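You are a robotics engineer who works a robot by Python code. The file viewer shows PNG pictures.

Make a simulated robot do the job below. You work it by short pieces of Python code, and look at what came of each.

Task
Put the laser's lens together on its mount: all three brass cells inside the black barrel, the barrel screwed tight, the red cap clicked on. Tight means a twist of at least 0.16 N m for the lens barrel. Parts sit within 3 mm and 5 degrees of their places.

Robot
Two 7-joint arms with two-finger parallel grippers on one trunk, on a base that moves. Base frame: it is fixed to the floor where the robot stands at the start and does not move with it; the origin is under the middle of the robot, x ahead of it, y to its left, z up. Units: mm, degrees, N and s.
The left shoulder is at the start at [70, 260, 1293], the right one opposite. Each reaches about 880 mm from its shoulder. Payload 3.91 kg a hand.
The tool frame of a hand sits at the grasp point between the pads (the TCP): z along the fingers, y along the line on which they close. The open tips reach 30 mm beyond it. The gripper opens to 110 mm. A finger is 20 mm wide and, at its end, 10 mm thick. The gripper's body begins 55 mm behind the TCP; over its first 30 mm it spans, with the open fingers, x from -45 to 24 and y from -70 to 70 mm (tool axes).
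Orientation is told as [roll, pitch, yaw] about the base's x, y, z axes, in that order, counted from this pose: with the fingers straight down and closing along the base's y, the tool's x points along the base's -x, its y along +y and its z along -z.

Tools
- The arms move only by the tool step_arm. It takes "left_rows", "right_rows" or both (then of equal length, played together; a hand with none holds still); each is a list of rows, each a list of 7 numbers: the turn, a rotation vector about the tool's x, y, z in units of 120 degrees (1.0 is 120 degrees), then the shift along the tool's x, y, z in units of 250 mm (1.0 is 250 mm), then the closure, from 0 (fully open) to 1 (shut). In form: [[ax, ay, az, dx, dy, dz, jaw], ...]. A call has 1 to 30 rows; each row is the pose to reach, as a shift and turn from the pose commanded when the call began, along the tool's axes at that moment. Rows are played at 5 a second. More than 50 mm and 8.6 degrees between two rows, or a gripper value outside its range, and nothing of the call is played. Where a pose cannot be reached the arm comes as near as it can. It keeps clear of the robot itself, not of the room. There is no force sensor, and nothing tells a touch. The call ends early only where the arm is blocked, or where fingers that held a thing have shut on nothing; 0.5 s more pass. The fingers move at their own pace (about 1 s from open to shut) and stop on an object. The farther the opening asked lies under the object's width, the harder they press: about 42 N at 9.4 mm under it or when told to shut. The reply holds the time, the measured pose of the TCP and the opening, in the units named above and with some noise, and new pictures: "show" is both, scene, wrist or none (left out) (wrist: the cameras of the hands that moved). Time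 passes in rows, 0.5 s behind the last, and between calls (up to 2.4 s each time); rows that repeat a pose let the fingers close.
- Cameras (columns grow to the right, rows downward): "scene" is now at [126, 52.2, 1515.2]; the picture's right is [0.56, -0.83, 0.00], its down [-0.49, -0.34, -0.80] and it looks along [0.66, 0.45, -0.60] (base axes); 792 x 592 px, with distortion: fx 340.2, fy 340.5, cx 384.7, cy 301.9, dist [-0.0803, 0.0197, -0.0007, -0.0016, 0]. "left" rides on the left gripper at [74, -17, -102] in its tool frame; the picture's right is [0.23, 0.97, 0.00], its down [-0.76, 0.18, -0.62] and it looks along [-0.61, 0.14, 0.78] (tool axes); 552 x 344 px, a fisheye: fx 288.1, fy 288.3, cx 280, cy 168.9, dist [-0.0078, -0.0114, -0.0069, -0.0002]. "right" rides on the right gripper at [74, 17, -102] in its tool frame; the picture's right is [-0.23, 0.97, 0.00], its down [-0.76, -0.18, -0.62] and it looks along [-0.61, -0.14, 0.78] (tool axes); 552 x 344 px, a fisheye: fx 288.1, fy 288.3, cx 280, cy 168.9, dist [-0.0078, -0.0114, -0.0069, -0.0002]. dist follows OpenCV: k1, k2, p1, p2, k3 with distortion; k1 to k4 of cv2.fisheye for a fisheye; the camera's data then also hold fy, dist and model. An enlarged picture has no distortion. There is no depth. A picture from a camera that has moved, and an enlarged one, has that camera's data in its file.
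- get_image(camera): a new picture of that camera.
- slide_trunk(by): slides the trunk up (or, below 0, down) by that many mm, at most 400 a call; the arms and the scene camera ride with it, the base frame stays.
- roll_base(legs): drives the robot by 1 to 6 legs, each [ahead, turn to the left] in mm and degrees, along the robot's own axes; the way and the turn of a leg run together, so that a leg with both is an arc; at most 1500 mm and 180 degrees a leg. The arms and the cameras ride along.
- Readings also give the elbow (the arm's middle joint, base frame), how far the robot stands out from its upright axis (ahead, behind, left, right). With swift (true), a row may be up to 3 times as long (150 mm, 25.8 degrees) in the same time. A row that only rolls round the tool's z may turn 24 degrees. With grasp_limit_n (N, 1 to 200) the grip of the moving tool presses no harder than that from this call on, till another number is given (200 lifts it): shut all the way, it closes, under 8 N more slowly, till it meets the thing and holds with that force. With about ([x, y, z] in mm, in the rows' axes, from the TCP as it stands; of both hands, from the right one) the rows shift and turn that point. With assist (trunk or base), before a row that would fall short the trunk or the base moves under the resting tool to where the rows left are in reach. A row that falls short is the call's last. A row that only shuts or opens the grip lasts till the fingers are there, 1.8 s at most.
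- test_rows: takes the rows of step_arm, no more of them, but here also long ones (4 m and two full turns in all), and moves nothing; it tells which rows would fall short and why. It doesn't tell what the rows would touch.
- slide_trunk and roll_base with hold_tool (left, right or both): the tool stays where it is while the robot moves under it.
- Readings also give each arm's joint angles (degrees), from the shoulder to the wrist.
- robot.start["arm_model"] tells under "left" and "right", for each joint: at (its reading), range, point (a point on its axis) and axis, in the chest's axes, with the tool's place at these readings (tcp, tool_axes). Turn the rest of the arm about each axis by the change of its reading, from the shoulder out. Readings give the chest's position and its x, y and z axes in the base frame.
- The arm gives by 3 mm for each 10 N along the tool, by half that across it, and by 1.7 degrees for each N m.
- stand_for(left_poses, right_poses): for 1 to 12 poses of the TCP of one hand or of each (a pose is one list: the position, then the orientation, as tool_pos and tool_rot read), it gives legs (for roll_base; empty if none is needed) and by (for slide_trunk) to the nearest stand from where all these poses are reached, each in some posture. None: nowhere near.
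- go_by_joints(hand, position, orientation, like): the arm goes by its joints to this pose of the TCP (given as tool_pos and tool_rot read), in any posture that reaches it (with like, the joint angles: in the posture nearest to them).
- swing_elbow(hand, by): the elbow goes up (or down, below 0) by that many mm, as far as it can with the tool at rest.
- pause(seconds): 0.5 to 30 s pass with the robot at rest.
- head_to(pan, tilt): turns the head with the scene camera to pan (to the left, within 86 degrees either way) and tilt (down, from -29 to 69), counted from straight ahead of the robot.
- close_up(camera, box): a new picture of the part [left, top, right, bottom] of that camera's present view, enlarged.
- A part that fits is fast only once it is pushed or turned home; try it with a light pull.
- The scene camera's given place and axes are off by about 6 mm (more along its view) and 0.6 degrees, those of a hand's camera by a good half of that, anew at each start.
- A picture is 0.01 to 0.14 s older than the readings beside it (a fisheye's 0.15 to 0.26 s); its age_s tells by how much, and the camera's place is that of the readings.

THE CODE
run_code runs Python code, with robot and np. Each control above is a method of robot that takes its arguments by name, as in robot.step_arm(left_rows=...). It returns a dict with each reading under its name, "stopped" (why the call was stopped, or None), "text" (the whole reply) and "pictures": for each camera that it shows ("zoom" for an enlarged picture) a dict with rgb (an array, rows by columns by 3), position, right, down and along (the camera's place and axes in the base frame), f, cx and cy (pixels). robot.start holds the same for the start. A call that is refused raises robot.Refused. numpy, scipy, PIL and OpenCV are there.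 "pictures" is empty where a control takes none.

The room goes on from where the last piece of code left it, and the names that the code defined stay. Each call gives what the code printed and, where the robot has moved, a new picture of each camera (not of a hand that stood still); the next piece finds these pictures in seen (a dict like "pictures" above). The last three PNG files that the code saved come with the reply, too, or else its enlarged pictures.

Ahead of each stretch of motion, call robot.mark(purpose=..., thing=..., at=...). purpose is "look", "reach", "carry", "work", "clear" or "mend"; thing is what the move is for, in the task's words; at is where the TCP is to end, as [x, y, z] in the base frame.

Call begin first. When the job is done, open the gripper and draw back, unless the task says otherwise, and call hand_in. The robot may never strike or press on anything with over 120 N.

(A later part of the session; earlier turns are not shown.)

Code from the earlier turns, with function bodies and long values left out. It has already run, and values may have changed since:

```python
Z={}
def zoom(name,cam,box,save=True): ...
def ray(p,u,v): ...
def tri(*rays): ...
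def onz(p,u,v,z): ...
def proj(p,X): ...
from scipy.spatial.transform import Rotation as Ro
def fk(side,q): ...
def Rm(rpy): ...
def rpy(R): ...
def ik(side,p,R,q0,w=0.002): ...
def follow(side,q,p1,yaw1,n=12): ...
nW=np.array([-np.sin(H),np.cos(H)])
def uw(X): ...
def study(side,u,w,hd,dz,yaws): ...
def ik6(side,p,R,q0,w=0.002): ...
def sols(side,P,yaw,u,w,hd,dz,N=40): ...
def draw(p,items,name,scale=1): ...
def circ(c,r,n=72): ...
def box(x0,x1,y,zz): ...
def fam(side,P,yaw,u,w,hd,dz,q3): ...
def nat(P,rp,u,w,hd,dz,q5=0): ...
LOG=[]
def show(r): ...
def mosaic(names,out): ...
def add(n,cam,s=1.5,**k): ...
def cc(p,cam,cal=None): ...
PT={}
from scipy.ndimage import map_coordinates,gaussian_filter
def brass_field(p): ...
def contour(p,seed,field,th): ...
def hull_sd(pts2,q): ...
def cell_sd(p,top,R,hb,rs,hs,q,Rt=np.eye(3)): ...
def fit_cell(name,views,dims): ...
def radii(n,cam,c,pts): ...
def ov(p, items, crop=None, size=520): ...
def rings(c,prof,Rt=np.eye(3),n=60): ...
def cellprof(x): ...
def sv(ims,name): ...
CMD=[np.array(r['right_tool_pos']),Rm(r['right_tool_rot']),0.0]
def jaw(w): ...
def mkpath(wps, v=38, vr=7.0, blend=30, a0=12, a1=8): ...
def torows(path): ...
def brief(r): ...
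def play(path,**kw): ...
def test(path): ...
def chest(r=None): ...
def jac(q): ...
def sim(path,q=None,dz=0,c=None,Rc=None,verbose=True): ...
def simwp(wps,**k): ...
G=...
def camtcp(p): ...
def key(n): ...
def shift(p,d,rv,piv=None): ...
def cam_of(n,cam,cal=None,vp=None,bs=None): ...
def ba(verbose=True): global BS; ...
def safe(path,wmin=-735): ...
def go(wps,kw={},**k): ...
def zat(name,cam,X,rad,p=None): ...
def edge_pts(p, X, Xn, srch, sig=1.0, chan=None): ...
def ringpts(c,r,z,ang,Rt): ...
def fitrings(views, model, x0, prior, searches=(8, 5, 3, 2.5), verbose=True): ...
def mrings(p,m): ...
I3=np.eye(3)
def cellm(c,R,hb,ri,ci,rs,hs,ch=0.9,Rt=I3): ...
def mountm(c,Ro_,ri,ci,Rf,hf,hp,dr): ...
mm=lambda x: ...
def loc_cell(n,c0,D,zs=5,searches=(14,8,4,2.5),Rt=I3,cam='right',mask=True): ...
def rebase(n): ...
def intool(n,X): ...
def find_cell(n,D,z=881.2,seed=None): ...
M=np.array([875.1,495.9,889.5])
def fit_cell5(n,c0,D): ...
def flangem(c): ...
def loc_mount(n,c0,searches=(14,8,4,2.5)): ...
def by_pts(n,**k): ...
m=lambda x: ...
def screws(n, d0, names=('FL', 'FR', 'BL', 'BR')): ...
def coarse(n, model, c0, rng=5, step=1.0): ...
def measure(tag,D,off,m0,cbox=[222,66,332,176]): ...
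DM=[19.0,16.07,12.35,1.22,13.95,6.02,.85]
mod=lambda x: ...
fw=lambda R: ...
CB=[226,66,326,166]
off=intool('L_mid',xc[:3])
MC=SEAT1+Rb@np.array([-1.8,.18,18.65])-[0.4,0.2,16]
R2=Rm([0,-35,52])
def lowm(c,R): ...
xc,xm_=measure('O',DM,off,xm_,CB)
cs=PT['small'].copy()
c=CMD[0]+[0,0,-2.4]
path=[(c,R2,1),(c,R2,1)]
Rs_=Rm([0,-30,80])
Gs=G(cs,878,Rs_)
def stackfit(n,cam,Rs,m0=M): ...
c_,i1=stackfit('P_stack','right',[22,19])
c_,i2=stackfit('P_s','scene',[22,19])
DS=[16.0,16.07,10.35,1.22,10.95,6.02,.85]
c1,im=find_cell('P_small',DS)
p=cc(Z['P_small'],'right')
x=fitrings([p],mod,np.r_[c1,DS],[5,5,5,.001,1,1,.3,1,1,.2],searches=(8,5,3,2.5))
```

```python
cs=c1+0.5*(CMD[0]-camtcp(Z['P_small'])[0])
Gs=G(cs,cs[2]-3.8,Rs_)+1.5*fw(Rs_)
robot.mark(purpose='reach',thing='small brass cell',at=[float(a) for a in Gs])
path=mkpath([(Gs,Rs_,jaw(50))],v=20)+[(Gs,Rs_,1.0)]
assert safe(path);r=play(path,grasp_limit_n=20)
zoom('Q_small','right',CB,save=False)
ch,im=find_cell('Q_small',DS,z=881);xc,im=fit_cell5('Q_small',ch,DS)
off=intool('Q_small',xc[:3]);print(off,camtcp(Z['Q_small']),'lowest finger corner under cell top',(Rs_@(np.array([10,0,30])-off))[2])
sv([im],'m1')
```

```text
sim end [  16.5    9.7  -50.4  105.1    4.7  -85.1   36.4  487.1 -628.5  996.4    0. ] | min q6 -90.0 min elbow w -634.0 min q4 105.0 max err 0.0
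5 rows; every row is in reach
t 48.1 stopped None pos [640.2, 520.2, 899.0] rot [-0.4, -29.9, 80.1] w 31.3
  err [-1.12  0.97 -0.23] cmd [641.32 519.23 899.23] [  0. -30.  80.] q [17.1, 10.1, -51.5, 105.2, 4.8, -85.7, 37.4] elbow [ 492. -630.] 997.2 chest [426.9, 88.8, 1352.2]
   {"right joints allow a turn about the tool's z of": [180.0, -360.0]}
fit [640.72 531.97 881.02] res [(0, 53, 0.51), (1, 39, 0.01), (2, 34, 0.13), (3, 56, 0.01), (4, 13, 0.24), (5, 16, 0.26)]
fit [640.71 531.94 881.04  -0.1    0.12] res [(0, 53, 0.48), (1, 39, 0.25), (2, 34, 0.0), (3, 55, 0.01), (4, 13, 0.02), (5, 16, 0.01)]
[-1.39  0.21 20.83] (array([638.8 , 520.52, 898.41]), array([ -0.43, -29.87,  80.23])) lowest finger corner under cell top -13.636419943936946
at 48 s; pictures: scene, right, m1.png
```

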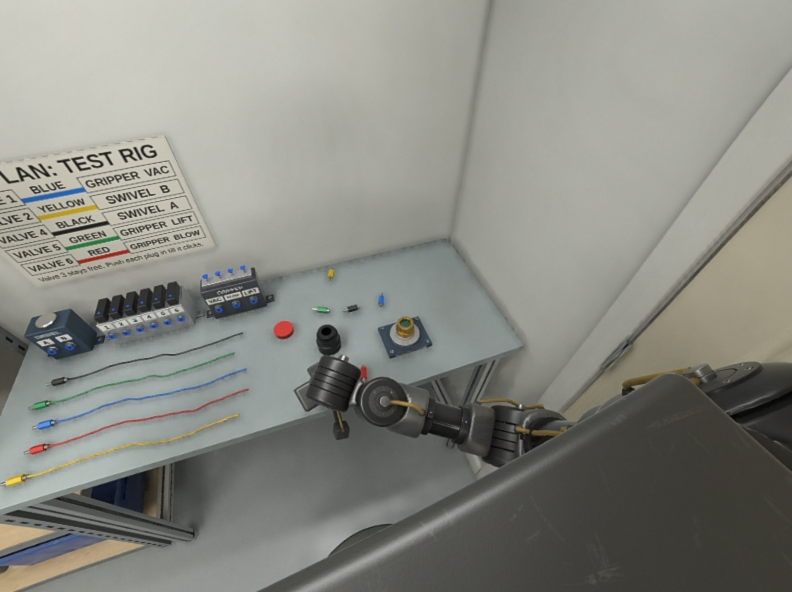

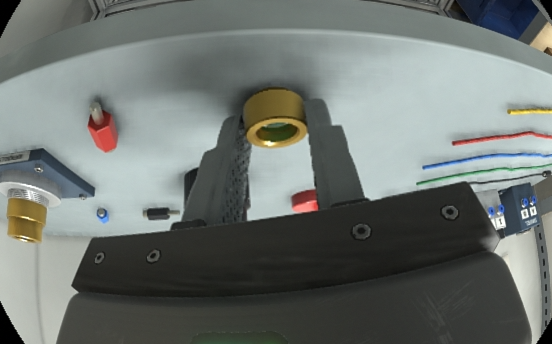

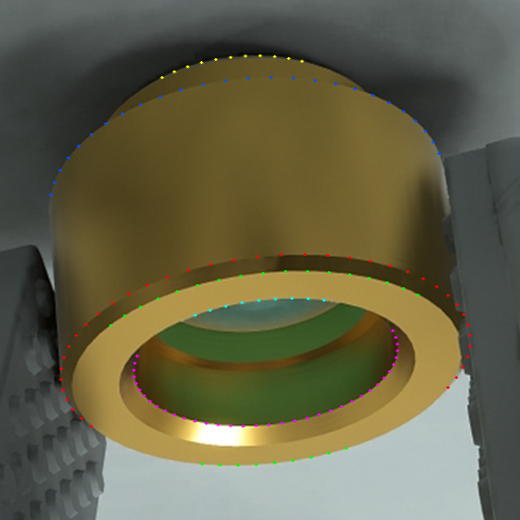

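```python
R3=Rm([0,-30,55]);MC=np.array([876.2,496.2,887.5])
tgt=MC+[0,0,32+22+4.5]-R3@off
robot.mark(purpose='carry',thing='small brass cell',at=[float(a) for a in tgt-[0,0,10]])
r=go([(CMD[0]+[10,-5,66],Rs_,1),(tgt+[0,0,14],R3,1),(tgt,R3,1)],blend=[30,7],a1=7)
```

```text
sim end [  11.9   14.3  -18.3  113.7   12.3  -95.3   21.5  469.4 -674.2  997.2    0. ] | min q6 -98.0 min elbow w -675.0 min q4 106.0 max err 0.1
13 rows; every row is in reach
t 51.1 stopped None pos [867.8, 485.7, 963.6] rot [-0.5, -29.9, 55.4] w 31.2
  err [-1.91 -0.87  0.26] cmd [869.71 486.57 963.34] [  0. -30.  55.] q [11.9, 14.9, -19.1, 114.2, 12.4, -95.7, 22.0] elbow [ 469. -675.] 998.4 chest [427.6, 89.5, 1352.2]
   {"right joints allow a turn about the tool's z of": [180.0, -230.0]}
at 51 s; pictures: scene, right
```

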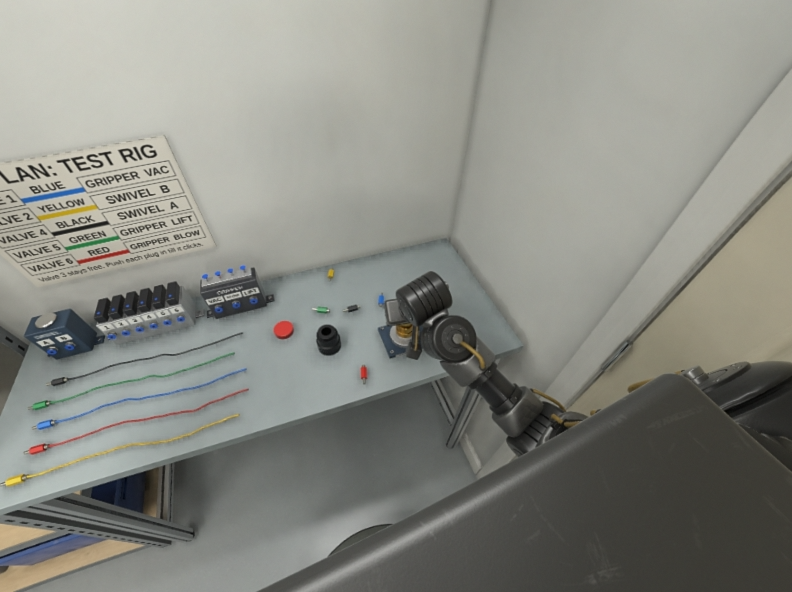

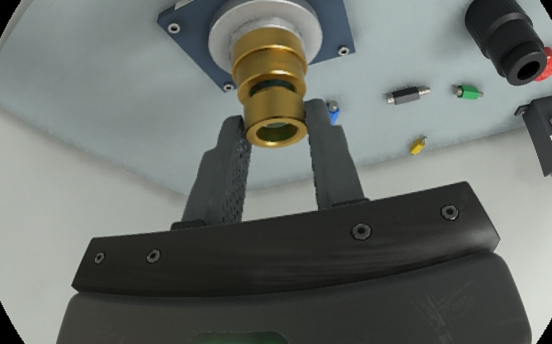

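```python
xc,xm_=measure('R',DS,off,M-[0,0,1.5],CB)
p=cc(Z['Rm'],'right');xl=fitrings([p],lambda c:lowm(c,19),xm_+[0,0,31.8],[3,3,3],searches=(3,2.5));print(xl-xm_,xc[:3]-xl)
zat('R_bar','right',PT['barrel']-[0,0,30],48);zat('R_sbar','scene',PT['barrel']-[0,0,30],55);zat('R_scap','scene',PT['cap']-[0,0,5],50)
sv([ov(p,mrings(p,lowm(xl,19)),size=552),Z['R_bar']['rgb']],'m2');mosaic(['R_sbar','R_scap'],'m3')
```

```text
tcp [867.82 486.69 963.9 ] [ -0.5  -29.9   55.51]
fit [874.47 496.35 946.46  -0.01   0.03] res [(0, 54, 0.49), (1, 39, 0.24), (2, 37, 0.25), (3, 56, 0.02), (4, 13, 0.26), (5, 16, 1.0)]
fit [875.52 496.73 888.99] res [(0, 60, 0.25), (1, 36, 0.24)]
cell - mount [-1.05 -0.38 57.47] in tool [-1.48  0.17 20.96]
fit [875.35 497.05 920.61] res [(0, 51, 0.11), (1, 26, 0.24), (2, 39, 0.47), (3, 26, 0.17)]
[-0.17  0.32 31.62] [-0.88 -0.7  25.86]
at 51 s; pictures: m1.png, m2.png, m3.png
```

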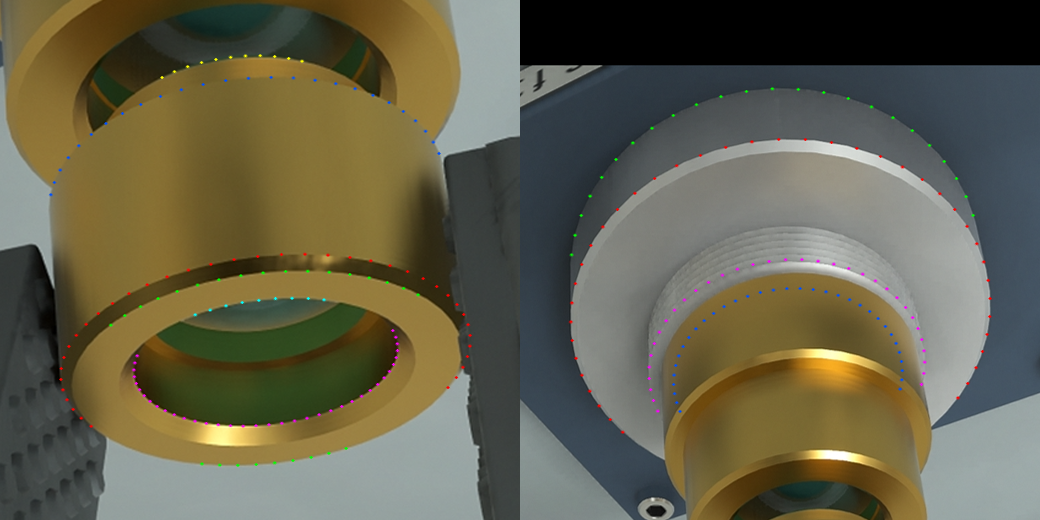

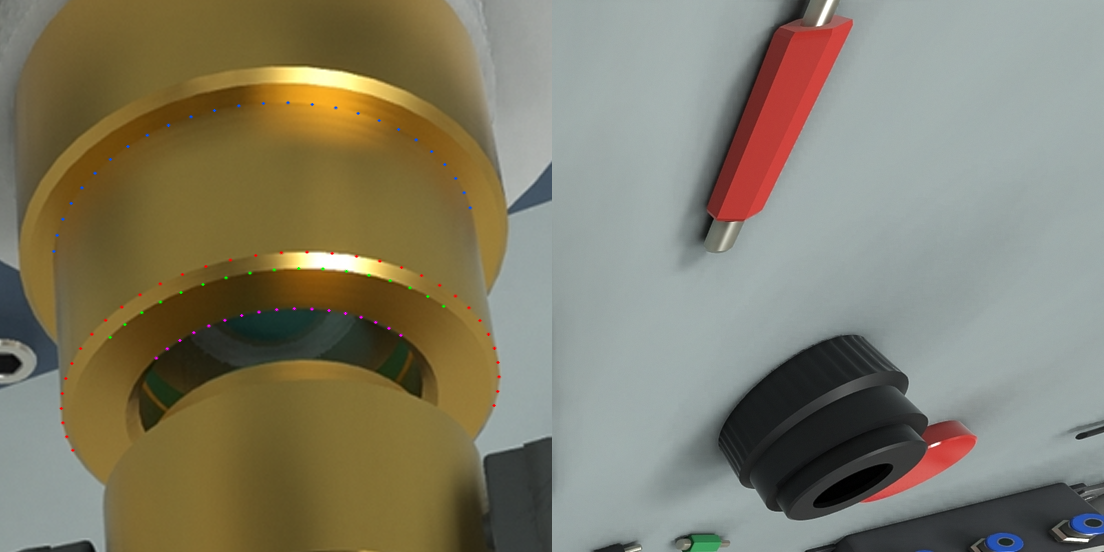

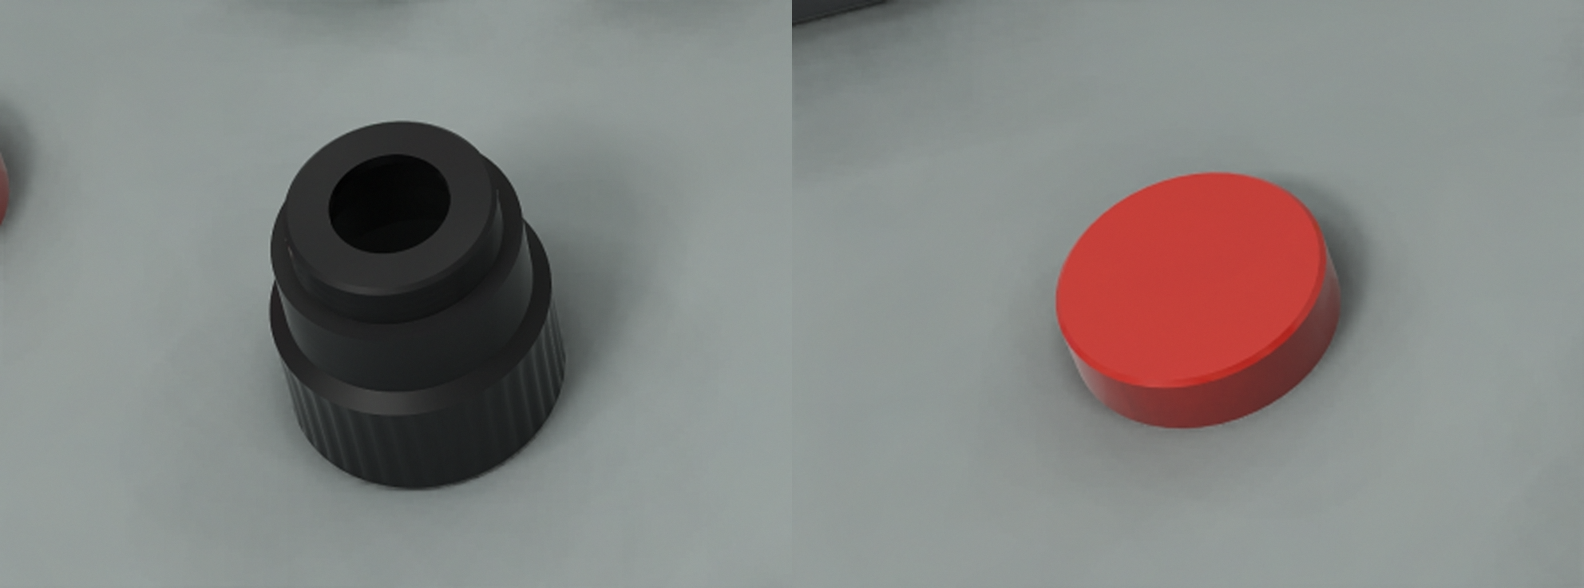

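```python
c=CMD[0].copy();d=np.array([.7,.5,0])
path=[(c+d+[0,0,-2],R3,1),(c+d+[0,0,-5],R3,1),(c+d+[0,0,-8],R3,1),(c+d+[0,0,-9.8],R3,1)]
assert safe(path);r=play(path)
```

```text
sim end [  11.2   14.3  -18.4  112.6   12.6  -93.5   21.4  466.1 -674.5  995.9    0. ] | min q6 -95.0 min elbow w -675.0 min q4 113.0 max err 0.1
4 rows; every row is in reach
t 52.4 stopped None pos [868.9, 486.7, 954.8] rot [-0.3, -30.1, 55.3] w 31.2
  err [-1.51 -0.37  1.26] cmd [870.41 487.07 953.54] [  0. -30.  55.] q [11.3, 14.6, -18.7, 113.0, 12.5, -93.9, 21.5] elbow [ 466. -679.] 993.5 chest [427.2, 89.3, 1352.3]
   {"right joints allow a turn about the tool's z of": [180.0, -240.0]}
at 52 s; pictures: scene, right
```

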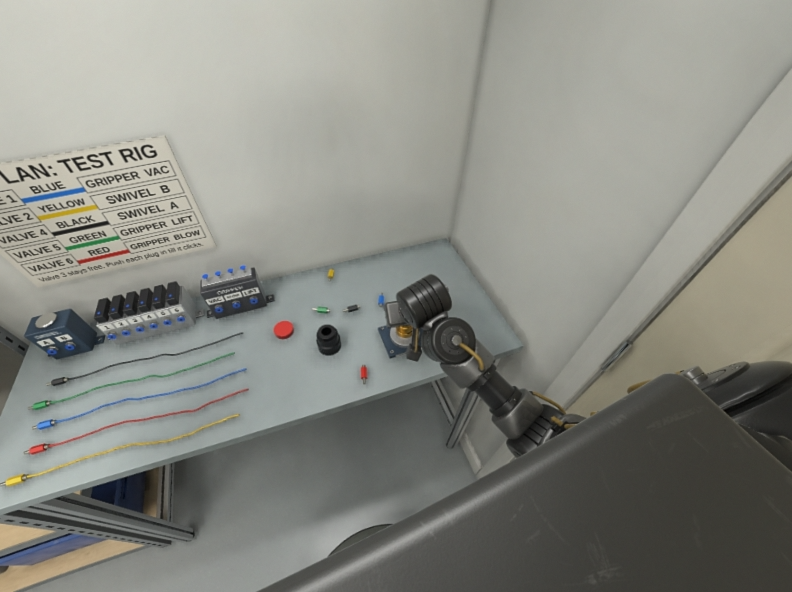

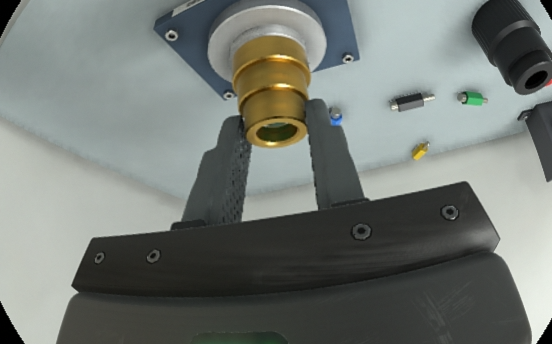

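```python
xc,xm_=measure('S',DS,off,xm_,CB)
def barm(c,rh,rt,ch,rm,hm,rk,hk,Hh,Rt=I3):
    return [(c,Rt,rh,0,[(0,356)]),(c,Rt,rt-ch,0,[(150,210)]),(c,Rt,rt,-ch,[(-60,60)]),(c,Rt,rm,-hm,[(-100,100)]),(c,Rt,rk,-hk,[(-100,100)]),(c,Rt,rk,-Hh,[(-76,76)])]
V=[cam_of(n,c) for n,c in [('A_r_barrel','right'),('R_sbar','scene'),('barrel','scene')]]
x0=np.r_[PT['barrel'],12,21.5,1,25.5,13,29,34,60]
bm=lambda x:barm(x[:3],*x[3:])
sv([ov(v,mrings(v,bm(x0))) for v in V],'m2')
def capm(c,R,h,Rt=I3): return [(c,Rt,R,-1,[(-110,110)]),(c,Rt,R-1,0,[(150,210)]),(c,Rt,R,-h,[(-76,76)])]
V2=[cam_of(n,c) for n,c in [('A_r_barrel','right'),('R_scap','scene'),('A_l','left')]]
sv([ov(v,mrings(v,capm(PT['cap'],25,13))) for v in V2],'m3')
```

```text
tcp [868.42 487.93 955.94] [ -0.26 -30.05  55.41]
fit [875.1  497.73 938.5    0.21   0.17] res [(0, 53, 0.29), (1, 39, 0.25), (2, 38, 0.56), (3, 56, 0.01), (4, 13, 0.02), (5, 16, 0.94)]
fit [874.12 497.15 890.89] res [(0, 60, 0.27), (1, 36, 0.24)]
cell - mount [ 0.98  0.57 47.6 ] in tool [-1.53  0.16 21.04]
at 52 s; pictures: m1.png, m2.png, m3.png
```

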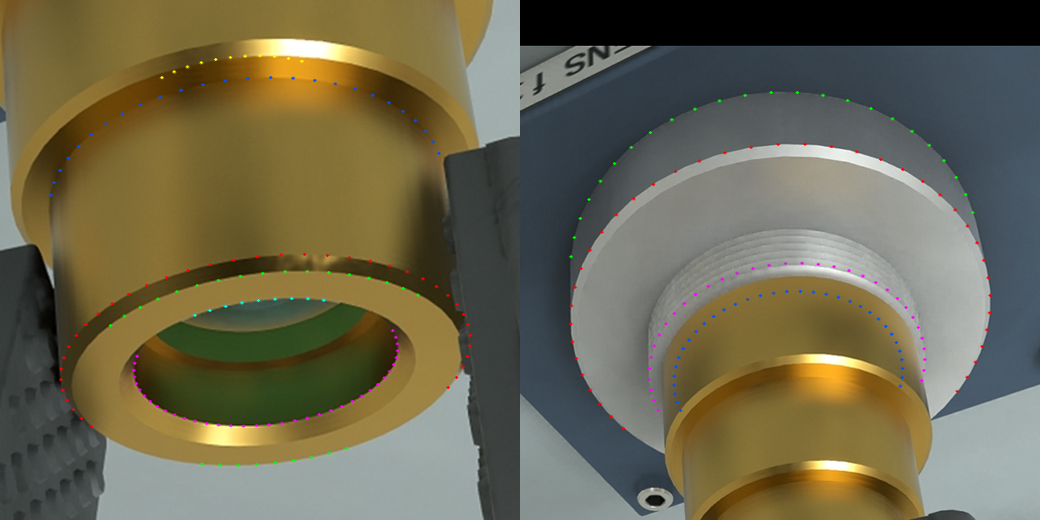

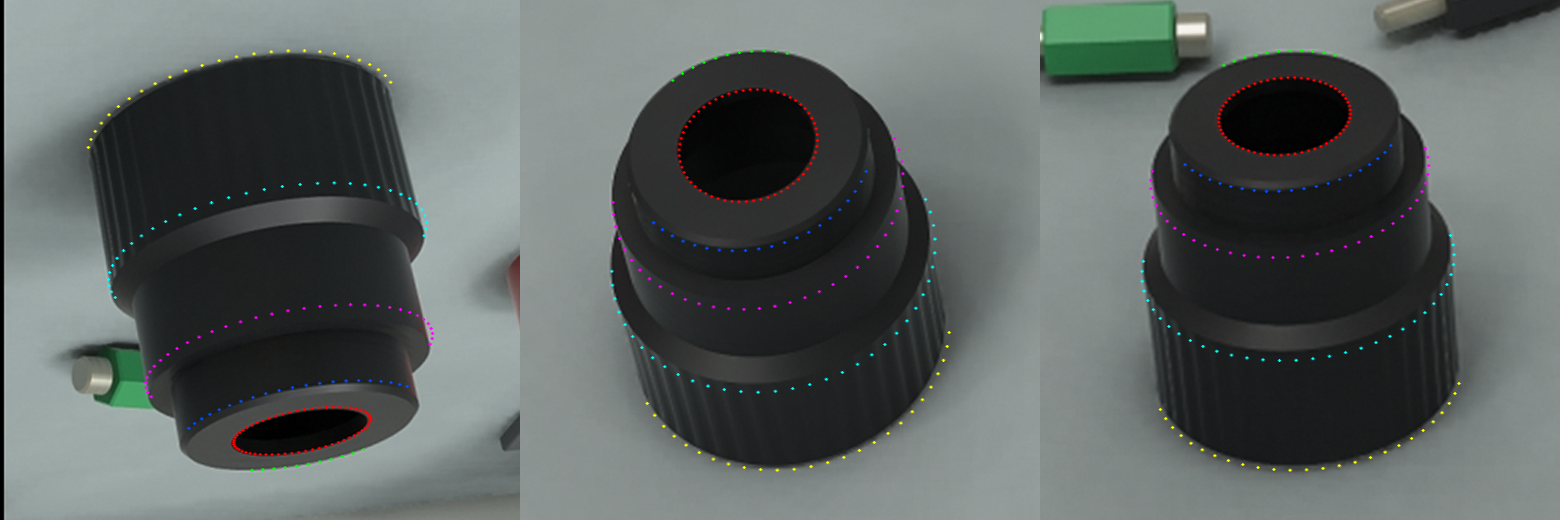

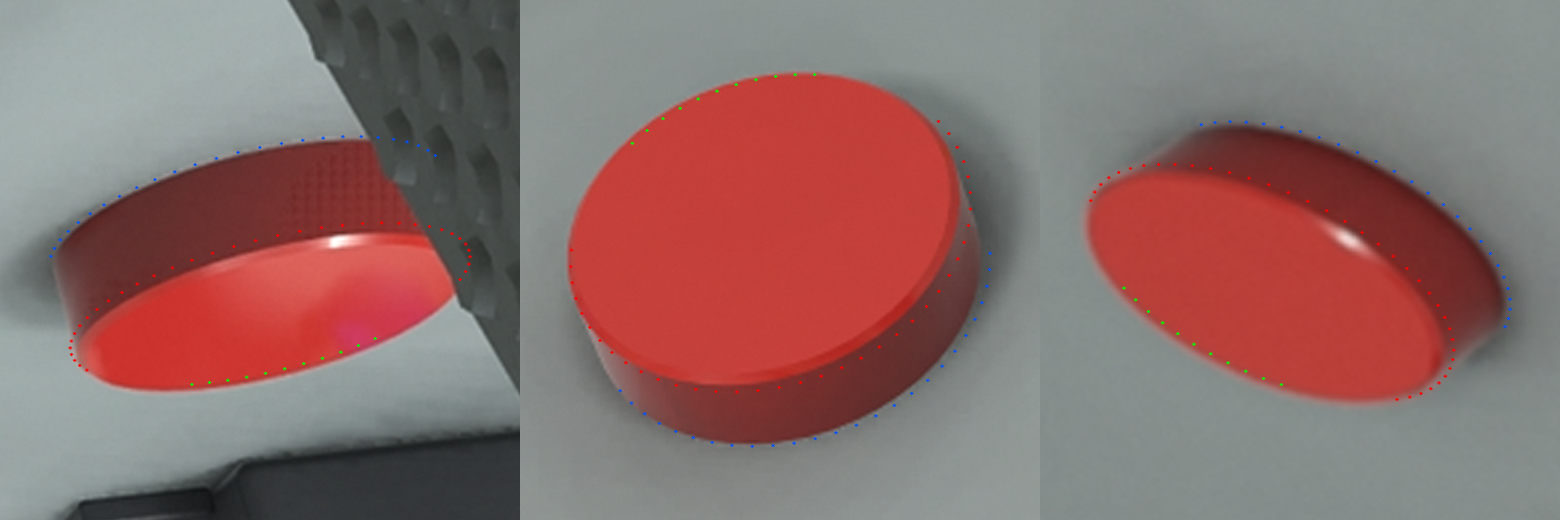

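```python
xB=fitrings(V,bm,np.r_[PT['barrel'],12,21,1,25,10,28.7,32,60],[3]*11,searches=(6,4,3,2.5))
cmf=lambda x:capm(x[:3],*x[3:])
xC=fitrings(V2,cmf,np.r_[PT['cap']+[0,0,.7],24.5,13],[3]*5,searches=(6,4,3,2.5))
sv([ov(v,mrings(v,bm(xB))) for v in V],'m2')
def roll_path(p0,p1,y0,y1,j,step=20):
    n=int(np.ceil(abs(y1-y0)/step));return [(p0+(p1-p0)*k/n,Rm([0,0,y0+(y1-y0)*k/n]),j) for k in range(1,n+1)]
save=list(CMD);CMD[0]=CMD[0]+[0,0,76]
Pb=np.r_[xB[:2],xB[2]-60+36];Pm=np.r_[MC[:2],881+36]
for yb,ym in [(215,225),(225,230)]:
    path=mkpath([((CMD[0]+Pb+[0,0,90])/2,Rm([0,-18,135]),jaw(75)),(Pb+[0,0,66],Rm([0,0,yb]),jaw(85)),(Pb,Rm([0,0,yb]),jaw(85)),(Pb+[0,0,86],Rm([0,0,yb]),1),(Pm+[0,0,64],Rm([0,0,ym]),1),(Pm,Rm([0,0,ym]),1)],vr=8.3,blend=[30,10,1,25,5])
    path+=roll_path(Pm,Pm,ym,ym-320,1)
    o=sim(path,dz=76)
print(np.c_[o.round(0),[p[0].round(0) for p in path]])
CMD[:]=save
```

```text
fit [729.42 609.71 919.68  11.94  21.13   0.96  25.08  11.03  28.55  32.13  59.86] res [(0, 90, 0.52), (1, 16, 0.23), (2, 30, 0.41), (3, 35, 1.3), (4, 48, 1.24), (5, 39, 0.5), (0, 90, 0.48), (1, 16, 0.26), (2, 26, 0.16), (3, 34, 0.64), (4, 46, 0.49), (5, 39, 0.51), (0, 90, 0.49), (1, 16, 0.74), (2, 29, 0.43), (3, 44, 0.46), (4, 48, 0.5), (5, 39, 0.75)]
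fit [675.21 725.34 873.43  24.49  14.  ] res [(0, 53, 0.75), (1, 16, 0.5), (2, 37, 0.51), (0, 56, 0.25), (1, 16, 0.25), (2, 39, 0.24), (0, 56, 0.5), (1, 16, 0.5), (2, 39, 0.5)]
sim end [  29.8    2.2  -19.6   64.    80.8 -101.6   99.4  571.5 -585.  1114.5    0. ] | min q6 -112.0 min elbow w -667.0 min q4 48.0 max err 0.1
sim end [  29.7    2.2  -19.6   64.2   80.4 -101.6   94.9  571.  -585.3 1114.1    0. ] | min q6 -112.0 min elbow w -667.0 min q4 49.0 max err 0.1
[[  11.   13.  -17.  112.   12.  -93.   19.  464. -667. 1070.    0.  869.  488. 1029.]
 [  10.   10.  -14.  112.   11.  -93.   12.  460. -649. 1066.    0.  866.  491. 1028.]
 [  10.    5.   -8.  111.    8.  -93.    2.  457. -620. 1062.    0.  860.  496. 1026.]
 [  11.   -1.   -2.  110.    5.  -93.  -10.  457. -586. 1062.    0.  853.  503. 1024.]
 [  12.   -5.    3.  108.    2.  -95.  -20.  462. -558. 1066.    0.  846.  509. 1022.]
 [  13.   -9.    8.  107.   -1.  -96.  -30.  470. -535. 1071.    0.  839.  515. 1020.]
 [  15.  -12.   11.  104.   -3.  -98.  -38.  480. -519. 1078.    0.  831.  521. 1017.]
 [  17.  -13.   14.  102.   -6. -100.  -45.  490. -507. 1084.    0.  824.  527. 1015.]
 [  19.  -15.   16.   99.   -8. -103.  -52.  501. -499. 1091.    0.  817.  533. 1013.]
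 [  21.  -15.   17.   96.  -10. -105.  -58.  512. -494. 1097.    0.  810.  539. 1011.]
 [  23.  -16.   18.   93.  -13. -107.  -63.  523. -491. 1104.    0.  803.  545. 1009.]
 [  25.  -16.   18.   90.  -15. -107.  -67.  531. -490. 1108.    0.  797.  551. 1005.]
 [  26.  -16.   17.   87.  -18. -107.  -72.  536. -491. 1111.    0.  790.  557. 1001.]
 [  27.  -15.   16.   85.  -20. -107.  -75.  541. -492. 1113.    0.  784.  562.  997.]
 [  27.  -15.   15.   82.  -23. -107.  -79.  546. -494. 1116.    0.  778.  568.  993.]
 [  28.  -14.   13.   79.  -26. -107.  -83.  552. -496. 1119.    0.  772.  573.  989.]
 [  29.  -14.   12.   76.  -29. -106.  -86.  558. -498. 1122.    0.  765.  578.  985.]
 [  30.  -13.   10.   73.  -31. -105.  -90.  564. -500. 1125.    0.  759.  584.  981.]
 [  31.  -13.    7.   71.  -34. -104.  -93.  570. -503. 1129.    0.  753.  589.  977.]
 [  33.  -12.    5.   68.  -36. -103.  -96.  577. -505. 1133.    0.  747.  595.  973.]
 [  34.  -11.    2.   64.  -39. -102.  -99.  584. -507. 1137.    0.  741.  600.  969.]
 [  35.  -10.   -1.   61.  -41. -100. -102.  592. -510. 1143.    0.  734.  605.  965.]
 [  37.   -9.   -5.   57.  -42.  -96. -104.  599. -514. 1147.    0.  729.  610.  953.]
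 [  37.   -7.  -12.   50.  -39.  -87. -104.  605. -526. 1149.    0.  729.  610.  917.]
 [  38.   -7.  -12.   49.  -38.  -86. -104.  606. -527. 1150.    0.  729.  610.  912.]
 [  37.   -9.   -6.   56.  -42.  -95. -104.  600. -516. 1147.    0.  729.  610.  949.]
 [  36.  -11.   -0.   63.  -45. -103. -105.  593. -506. 1145.    0.  736.  605.  977.]
 [  33.  -11.    6.   69.  -49. -107. -109.  581. -510. 1134.    0.  762.  585.  982.]
 [  31.  -11.   12.   74.  -51. -110. -114.  570. -516. 1125.    0.  791.  562.  981.]
 [  29.  -10.   16.   79.  -49. -112. -122.  559. -524. 1115.    0.  821.  539.  981.]
 [  26.   -7.   15.   84.  -37. -112. -136.  545. -542. 1102.    0.  850.  517.  981.]
 [  24.   -6.   17.   87.  -34. -112. -143.  537. -555. 1096.    0.  876.  497.  979.]
 [  23.   -4.   15.   83.  -34. -107. -141.  532. -567. 1092.    0.  876.  496.  952.]
 [  22.   -2.   13.   80.  -34. -103. -140.  529. -575. 1090.    0.  876.  496.  933.]
 [  22.   -2.   12.   78.  -33. -101. -139.  528. -581. 1089.    0.  876.  496.  921.]
 [  22.   -1.   12.   77.  -33. -100. -139.  528. -583. 1089.    0.  876.  496.  917.]
 [  21.   -1.    9.   78.  -24. -100. -125.  524. -584. 1087.    0.  876.  496.  917.]
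 [  21.   -0.    6.   79.  -16. -100. -112.  521. -586. 1086.    0.  876.  496.  917.]
 [  20.    0.    4.   79.   -7. -100.  -98.  519. -588. 1085.    0.  876.  496.  917.]
 [  20.    1.    1.   79.    2. -100.  -84.  519. -590. 1085.    0.  876.  496.  917.]
 [  21.    1.   -2.   79.   11. -100.  -70.  520. -592. 1085.    0.  876.  496.  917.]
 [  21.    2.   -5.   79.   20. -100.  -56.  523. -594. 1086.    0.  876.  496.  917.]
 [  22.    2.   -8.   78.   28. -100.  -43.  526. -595. 1088.    0.  876.  496.  917.]
 [  22.    3.  -10.   77.   37. -100.  -29.  531. -596. 1090.    0.  876.  496.  917.]
 [  24.    3.  -13.   75.   46. -101.  -16.  537. -596. 1094.    0.  876.  496.  917.]
 [  25.    3.  -15.   73.   55. -101.   -3.  545. -595. 1098.    0.  876.  496.  917.]
 [  26.    3.  -17.   70.   64. -101.   10.  553. -593. 1102.    0.  876.  496.  917.]
 [  28.    3.  -19.   67.   73. -102.   22.  562. -590. 1108.    0.  876.  496.  917.]
 [  30.    2.  -20.   64.   80. -102.   35.  571. -585. 1114.    0.  876.  496.  917.]
 [  30.    2.  -20.   64.   80. -102.   55.  571. -585. 1114.    0.  876.  496.  917.]
 [  30.    2.  -20.   64.   80. -102.   75.  571. -585. 1114.    0.  876.  496.  917.]
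 [  30.    2.  -20.   64.   80. -102.   95.  571. -585. 1114.    0.  876.  496.  917.]]
at 52 s; pictures: m2.png
```

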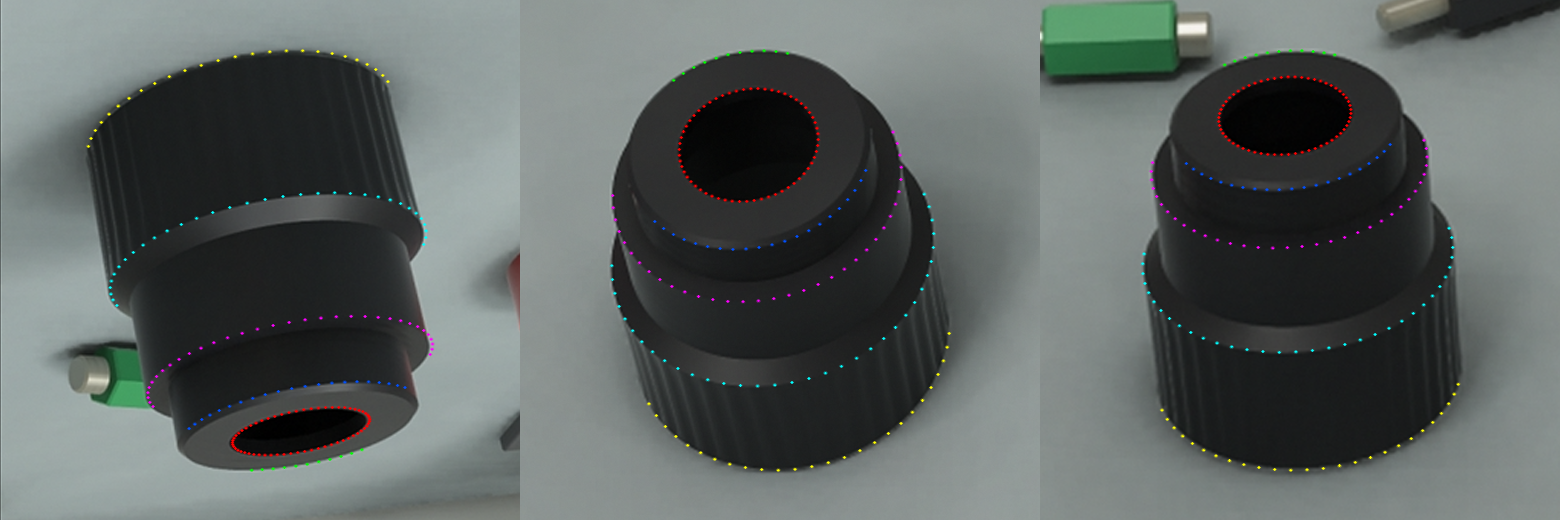

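```python
robot.mark(purpose='clear',thing='small brass cell',at=[float(a) for a in CMD[0]+[0,0,75]])
r=play([(CMD[0]+[-.5,-.3,0],R3,jaw(60))]);SEAT3=CMD[0].copy()
z0=r['chest position'][2]
r=robot.slide_trunk(by=75);LOG.append(r);CMD[0]=CMD[0]+[0,0,r['chest position'][2]-z0];brief(r)
def toB(yb): return mkpath([((CMD[0]+Pb+[0,0,80])/2,Rm([0,-24,(55+yb)/2]),jaw(75)),(Pb+[0,0,68],Rm([0,0,yb]),jaw(88))],vr=8.3,blend=[40])
for yb,ym in [(215,230),(180,200)]:
    path=toB(yb);print(yb,safe(path))
    Rv=Rm([0,0,yb]);Rw=Rm([0,0,ym]);lean=Ro.from_rotvec(-5*np.r_[nW,0],degrees=True).as_matrix()
    long=path[2::3]+[path[-1],(Pb,Rv,.5),(Pb+[0,0,86],lean@Rv,.5),(Pm+[0,0,64],lean@Rw,.5),(Pm+[0,0,45],Rw,.5),(Pm+[0,0,3],Rw,.5)]+roll_path(Pm+[0,0,3],Pm+[0,0,1],ym,ym-400,.5,40)
    test(long)
```

```text
t 53.1 stopped None pos [868.3, 486.6, 953.8] rot [-0.2, -30.1, 55.3] w 59.9
  err [-1.61 -0.17  0.26] cmd [869.91 486.77 953.54] [  0. -30.  55.] q [11.2, 14.7, -19.0, 112.9, 12.5, -93.6, 21.9] elbow [ 463. -675.] 997.8 chest [427.4, 89.2, 1352.2]
   {"right joints allow a turn about the tool's z of": [180.0, -240.0]}
t 54.6 stopped None pos [869.2, 486.2, 1027.8] rot [-0.4, -30.0, 55.3] w 59.9
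  err [-0.71 -0.57 -1.64] cmd [ 869.91  486.77 1029.44] [  0. -30.  55.] q [11.1, 14.5, -18.4, 112.8, 11.8, -93.6, 22.0] elbow [ 466. -675.] 1070.6 chest [426.5, 89.7, 1428.1]
sim end [  35.9  -10.1   -4.1   60.1  -40.3  -98.9  -96.9  595.  -509.3 1144.8    0. ] | min q6 -106.0 min elbow w -666.0 min q4 60.0 max err 0.1
24 rows; every row is in reach
215 True
24 every row is in reach
sim end [  34.5  -10.1   -6.6   62.5  -29.4  -99.3  -70.9  587.8 -508.5 1139.2    0. ] | min q6 -102.0 min elbow w -666.0 min q4 63.0 max err 0.1
20 rows; every row is in reach
180 True
22 every row is in reach
at 55 s; pictures: scene, right, left
```

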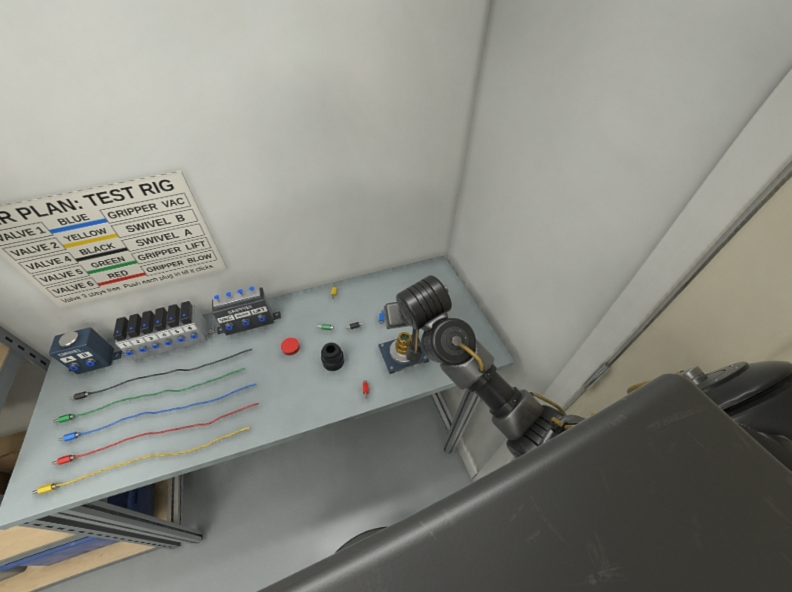

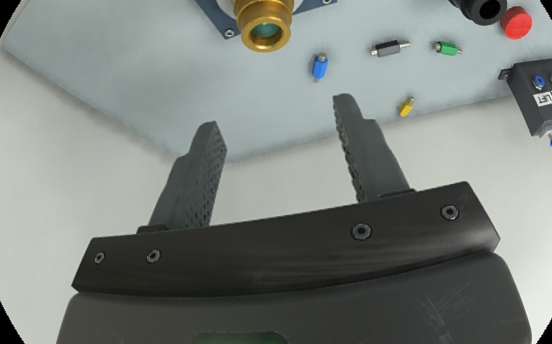

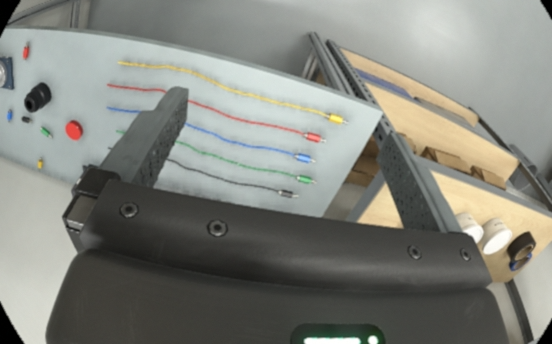

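```python
robot.mark(purpose='reach',thing='black barrel',at=[float(a) for a in Pb])
path=toB(205);assert safe(path);r=play(path)
```

```text
sim end [  35.5  -10.2   -4.8   60.9  -37.1  -99.1  -89.5  592.7 -509.  1143.     0. ] | min q6 -105.0 min elbow w -666.0 min q4 61.0 max err 0.1
23 rows; every row is in reach
t 60.8 stopped None pos [729.3, 610.3, 961.2] rot [-0.1, 0.1, -154.9] w 89.0
  err [-0.12  0.59 -2.48] cmd [729.42 609.71 963.68] [   0.    0. -155.] q [32.9, -9.7, -16.4, 65.3, 5.6, -99.4, -122.7] elbow [ 580. -506.] 1129.3 chest [427.0, 89.5, 1427.1]
   {"right joints allow a turn about the tool's z of": [130.0, -200.0]}
at 61 s; pictures: scene, right
```

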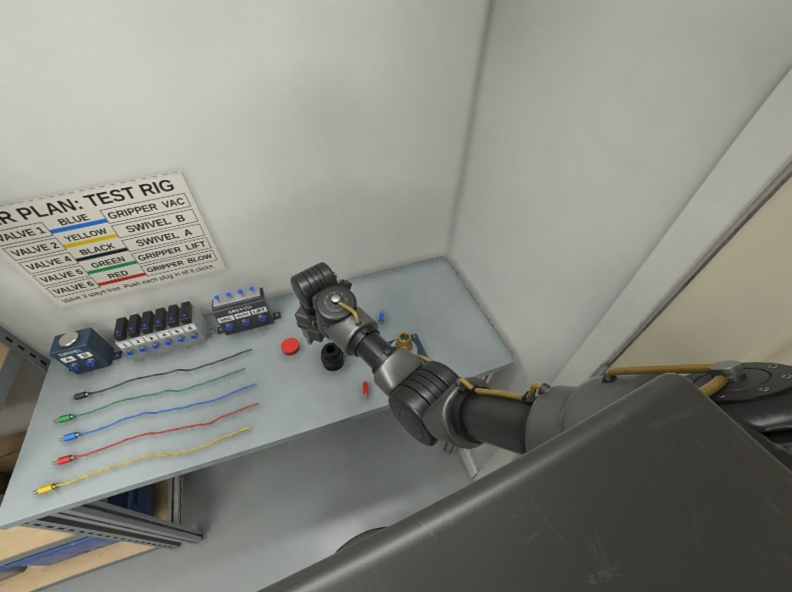

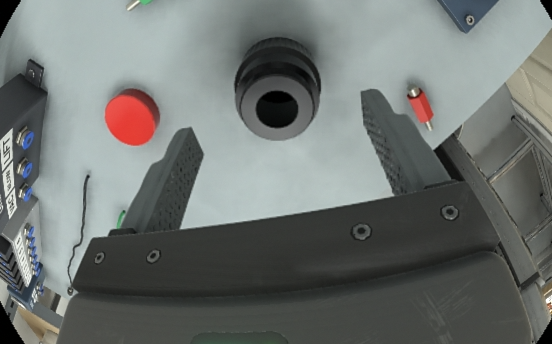

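```python
zoom('T_bar','right',[218,28,338,148],save=False);zoom('T_cap','right',[95,80,170,155],save=False)
DBar=xB[3:].copy()
p=cc(Z['T_bar'],'right')
c0=coarse('T_bar',lambda c:barm(c,*DBar),xB[:3],5,.5)
x=fitrings([p],bm,np.r_[c0,DBar],[5,5,5,.3,.3,.3,.3,1,.001,1,.5],searches=(6,4,3,2.5))
tp,tr=camtcp(Z['T_bar']);print(tp,tr,intool('T_bar',x[:3]))
im=Z['T_bar']['rgb'];br=(255*(im/255.)**.55).astype(np.uint8)
p2=cc(Z['T_cap'],'right');c0=coarse('T_cap',lambda c:capm(c,*xC[3:]),xC[:3],5,.5);x2=fitrings([p2],cmf,np.r_[c0,xC[3:]],[5,5,5,.001,1])
sv([ov(p,mrings(p,bm(x)),size=552),br,ov(p2,mrings(p2,cmf(x2)),size=552)],'m1')
```

```text
fit [731.22 609.25 920.33  11.96  21.13   0.73  25.06  10.97  28.55  32.17  59.83] res [(0, 90, 0.02), (1, 16, 0.01), (2, 18, 0.28), (3, 50, 0.2), (4, 51, 0.01), (5, 39, 0.25)]
[729.32 609.18 962.1 ] [  -0.01    0.08 -154.82] [ 1.69  0.75 41.77]
fit [676.8  724.66 873.78  24.49  14.02] res [(0, 56, 0.01), (1, 16, 0.01), (2, 39, 0.02)]
at 61 s; pictures: m1.png
```

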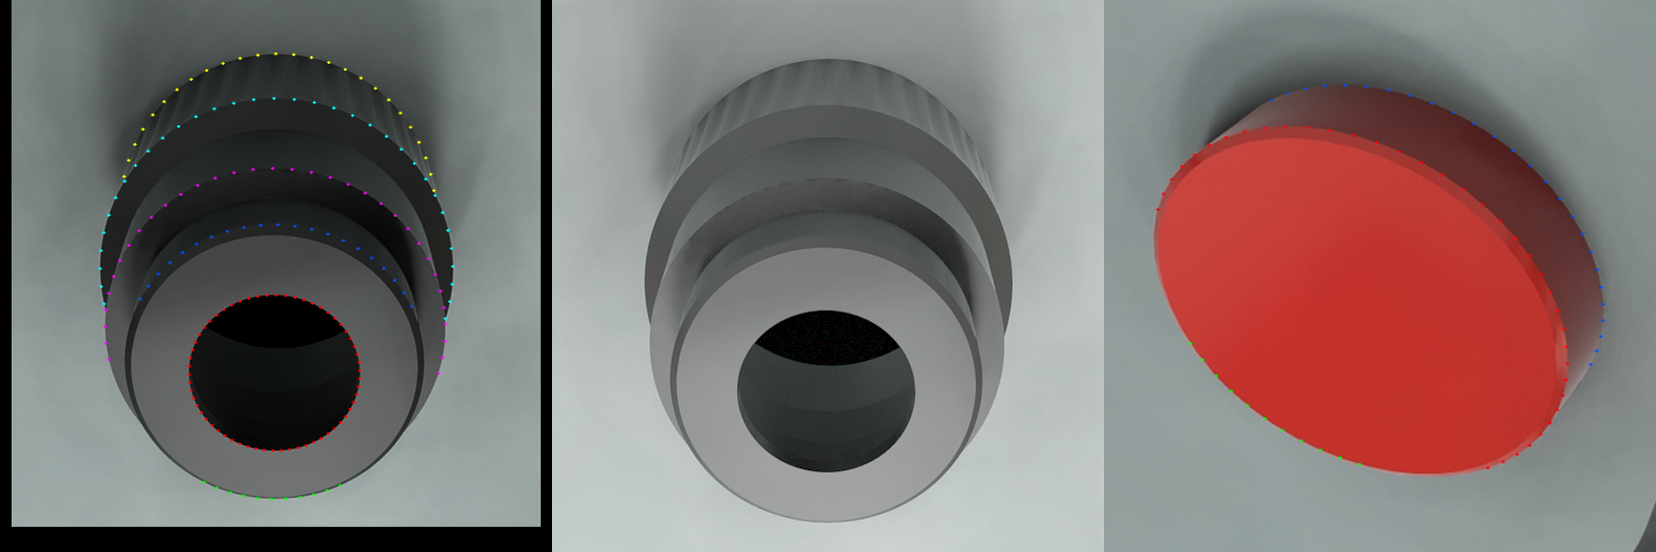

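```python
DBar=np.array([11.96,21.1,0.8,25.06,10.97,28.55,32.17,59.83])
Rv=CMD[1].copy();Pg=CMD[0]+Rv@[1.3,.55,64.8]
path=mkpath([(Pg,Rv,jaw(78))],v=28)+[(Pg,Rv,1.0)]
assert safe(path);r=play(path,grasp_limit_n=20)
```

```text
sim end [  33.6  -10.4  -14.7   52.2    5.   -87.2 -123.1  581.5 -503.9 1134.8    0. ] | min q6 -99.0 min elbow w -507.0 min q4 52.0 max err 0.0
7 rows; every row is in reach
t 64.2 stopped None pos [730.1, 607.7, 897.2] rot [0.0, 0.0, -155.0] w 56.5
  err [-0.73 -2.06 -1.68] cmd [730.83 609.76 898.88] [   0.    0. -155.] q [33.5, -10.2, -14.7, 51.9, 3.6, -86.9, -121.9] elbow [ 584. -504.] 1131.7 chest [426.9, 89.3, 1427.1]
   {"right joints allow a turn about the tool's z of": [50.0, -190.0]}
at 64 s; pictures: scene, right
```

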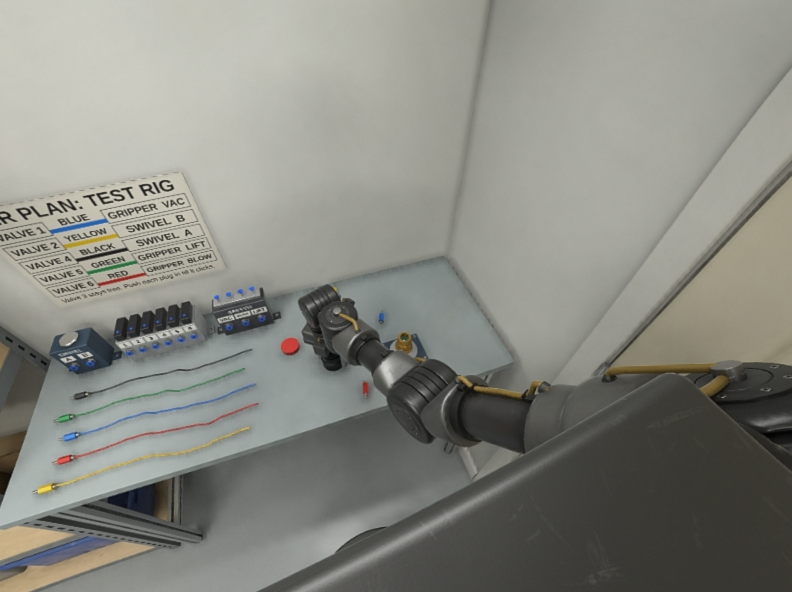

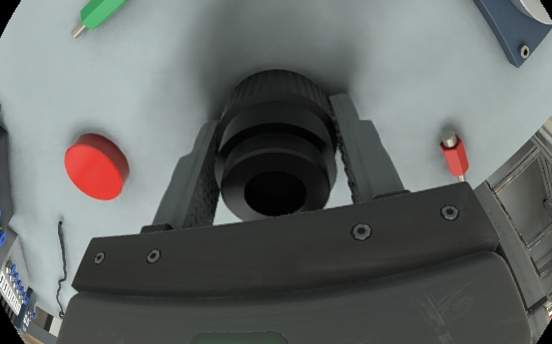

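```python
BB=[185,70,385,250]
zoom('U_bar','right',BB,save=False);zat('U_s','scene',M+[0,0,15],55)
tp,tr=camtcp(Z['U_bar']);print(tp,tr)
def barh(c,Rt=I3):
    rh,rt,ch,rm,hm,rk,hk,Hh=DBar
    return [(c,Rt,rh,0,[(-90,90)]),(c,Rt,rt-ch,0,[(-85,85)]),(c,Rt,rm,-hm,[(-100,100)]),(c,Rt,rk,-hk,[(-70,70)]),(c,Rt,rk,-Hh,[(-66,66)])]
def fit5(n,model,c0,rng=4):
    p=cc(Z[n],'right');RT=lambda x:Ro.from_rotvec([x[3],x[4],0],degrees=True).as_matrix()
    m=lambda x:model(x[:3],RT(x))
    c=coarse(n,lambda c:model(c,RT(c0)),c0[:3],rng,.5)
    x=fitrings([p],m,np.r_[c,c0[3:]],[5,5,5,3,3],searches=(5,3,2.5));return x,ov(p,mrings(p,m(x)),size=552)
xc,im=fit5('U_bar',barh,np.r_[tp+Rm(tr)@[0,0,-23],0,0])
offB=intool('U_bar',xc[:3]);print(offB)
sv([im,Z['U_bar']['rgb']],'m1');mosaic(['U_s'],'m2')
```

```text
[730.99 609.92 895.75] [   0.17    0.   -154.97]
fit [730.11 609.49 918.95  -0.15  -0.23] res [(0, 46, 0.38), (1, 41, 1.41), (2, 49, 0.33), (3, 31, 0.3), (4, 33, 0.27)]
[ -0.98   0.09 -23.2 ]
at 64 s; pictures: m1.png, m2.png
```

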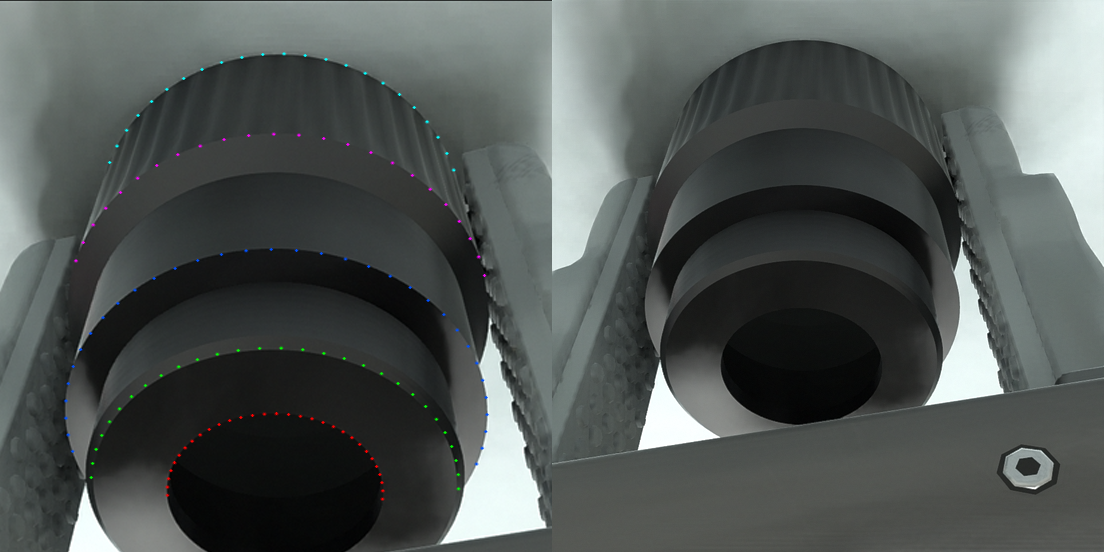

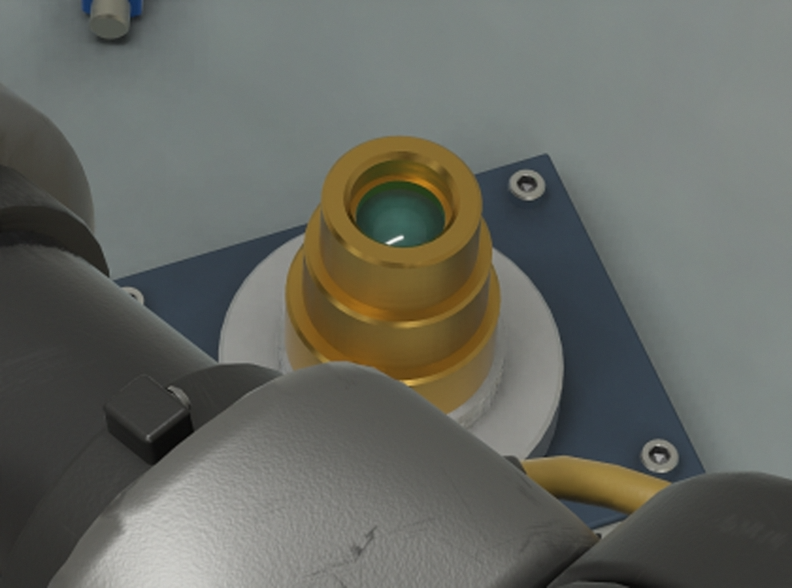

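```python
ob=offB+[0,0,59.83]
lean=Ro.from_rotvec(-6*np.r_[nW,0],degrees=True).as_matrix();Rw=Rm([0,0,222])
at=lambda z,R:np.r_[875.6,496.3,z]-R@ob
robot.mark(purpose='carry',thing='black barrel',at=[float(a) for a in at(883,Rw)])
path=mkpath([(CMD[0]+[8,-6,88],lean@Rv,1),(at(952,lean@Rw),lean@Rw,1),(at(919,Rw),Rw,1)],blend=[35,8],a1=5,v=34)
print(np.array([np.r_[p+R@ob,rpy(R)] for p,R,_ in path]).round(1))
assert safe(path);r=play(path)
```

```text
[[ 730.7  609.1  869.    -0.3    0.4 -155. ]
 [ 732.7  608.6  886.9   -1.1    1.3 -155. ]
 [ 735.9  607.7  916.    -2.3    2.8 -155.1]
 [ 744.5  602.6  940.4   -3.7    4.5 -155.1]
 [ 762.6  588.1  950.4   -3.6    4.8 -152.3]
 [ 787.2  568.1  950.9   -3.3    5.  -149.2]
 [ 812.   547.9  951.2   -3.     5.2 -146.1]
 [ 835.7  528.7  951.5   -2.7    5.3 -143.1]
 [ 855.8  512.4  951.8   -2.5    5.5 -140.6]
 [ 871.9  499.4  951.6   -2.3    5.5 -138.5]
 [ 875.6  496.3  940.    -1.4    3.5 -138. ]
 [ 875.6  496.3  928.3   -0.6    1.6 -138. ]
 [ 875.6  496.3  921.3   -0.2    0.4 -138. ]
 [ 875.6  496.3  919.     0.     0.  -138. ]]
sim end [  21.5   -0.3    3.7   85.3   -5.6 -106.8 -151.1  524.9 -584.9 1086.3    0. ] | min q6 -108.0 min elbow w -585.0 min q4 54.0 max err 0.1
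14 rows; every row is in reach
t 67.5 stopped None pos [875.1, 494.7, 955.6] rot [0.1, 0.1, -137.8] w 56.5
  err [-1.17 -2.32 -0.03] cmd [876.27 497.02 955.63] [   0.    0. -138.] q [21.0, 0.3, 1.9, 85.8, -1.8, -106.8, -153.5] elbow [ 525. -589.] 1085.3 chest [427.1, 89.9, 1426.8]
   {"right joints allow a turn about the tool's z of": [130.0, -60.0]}
at 67 s; pictures: scene, right
```

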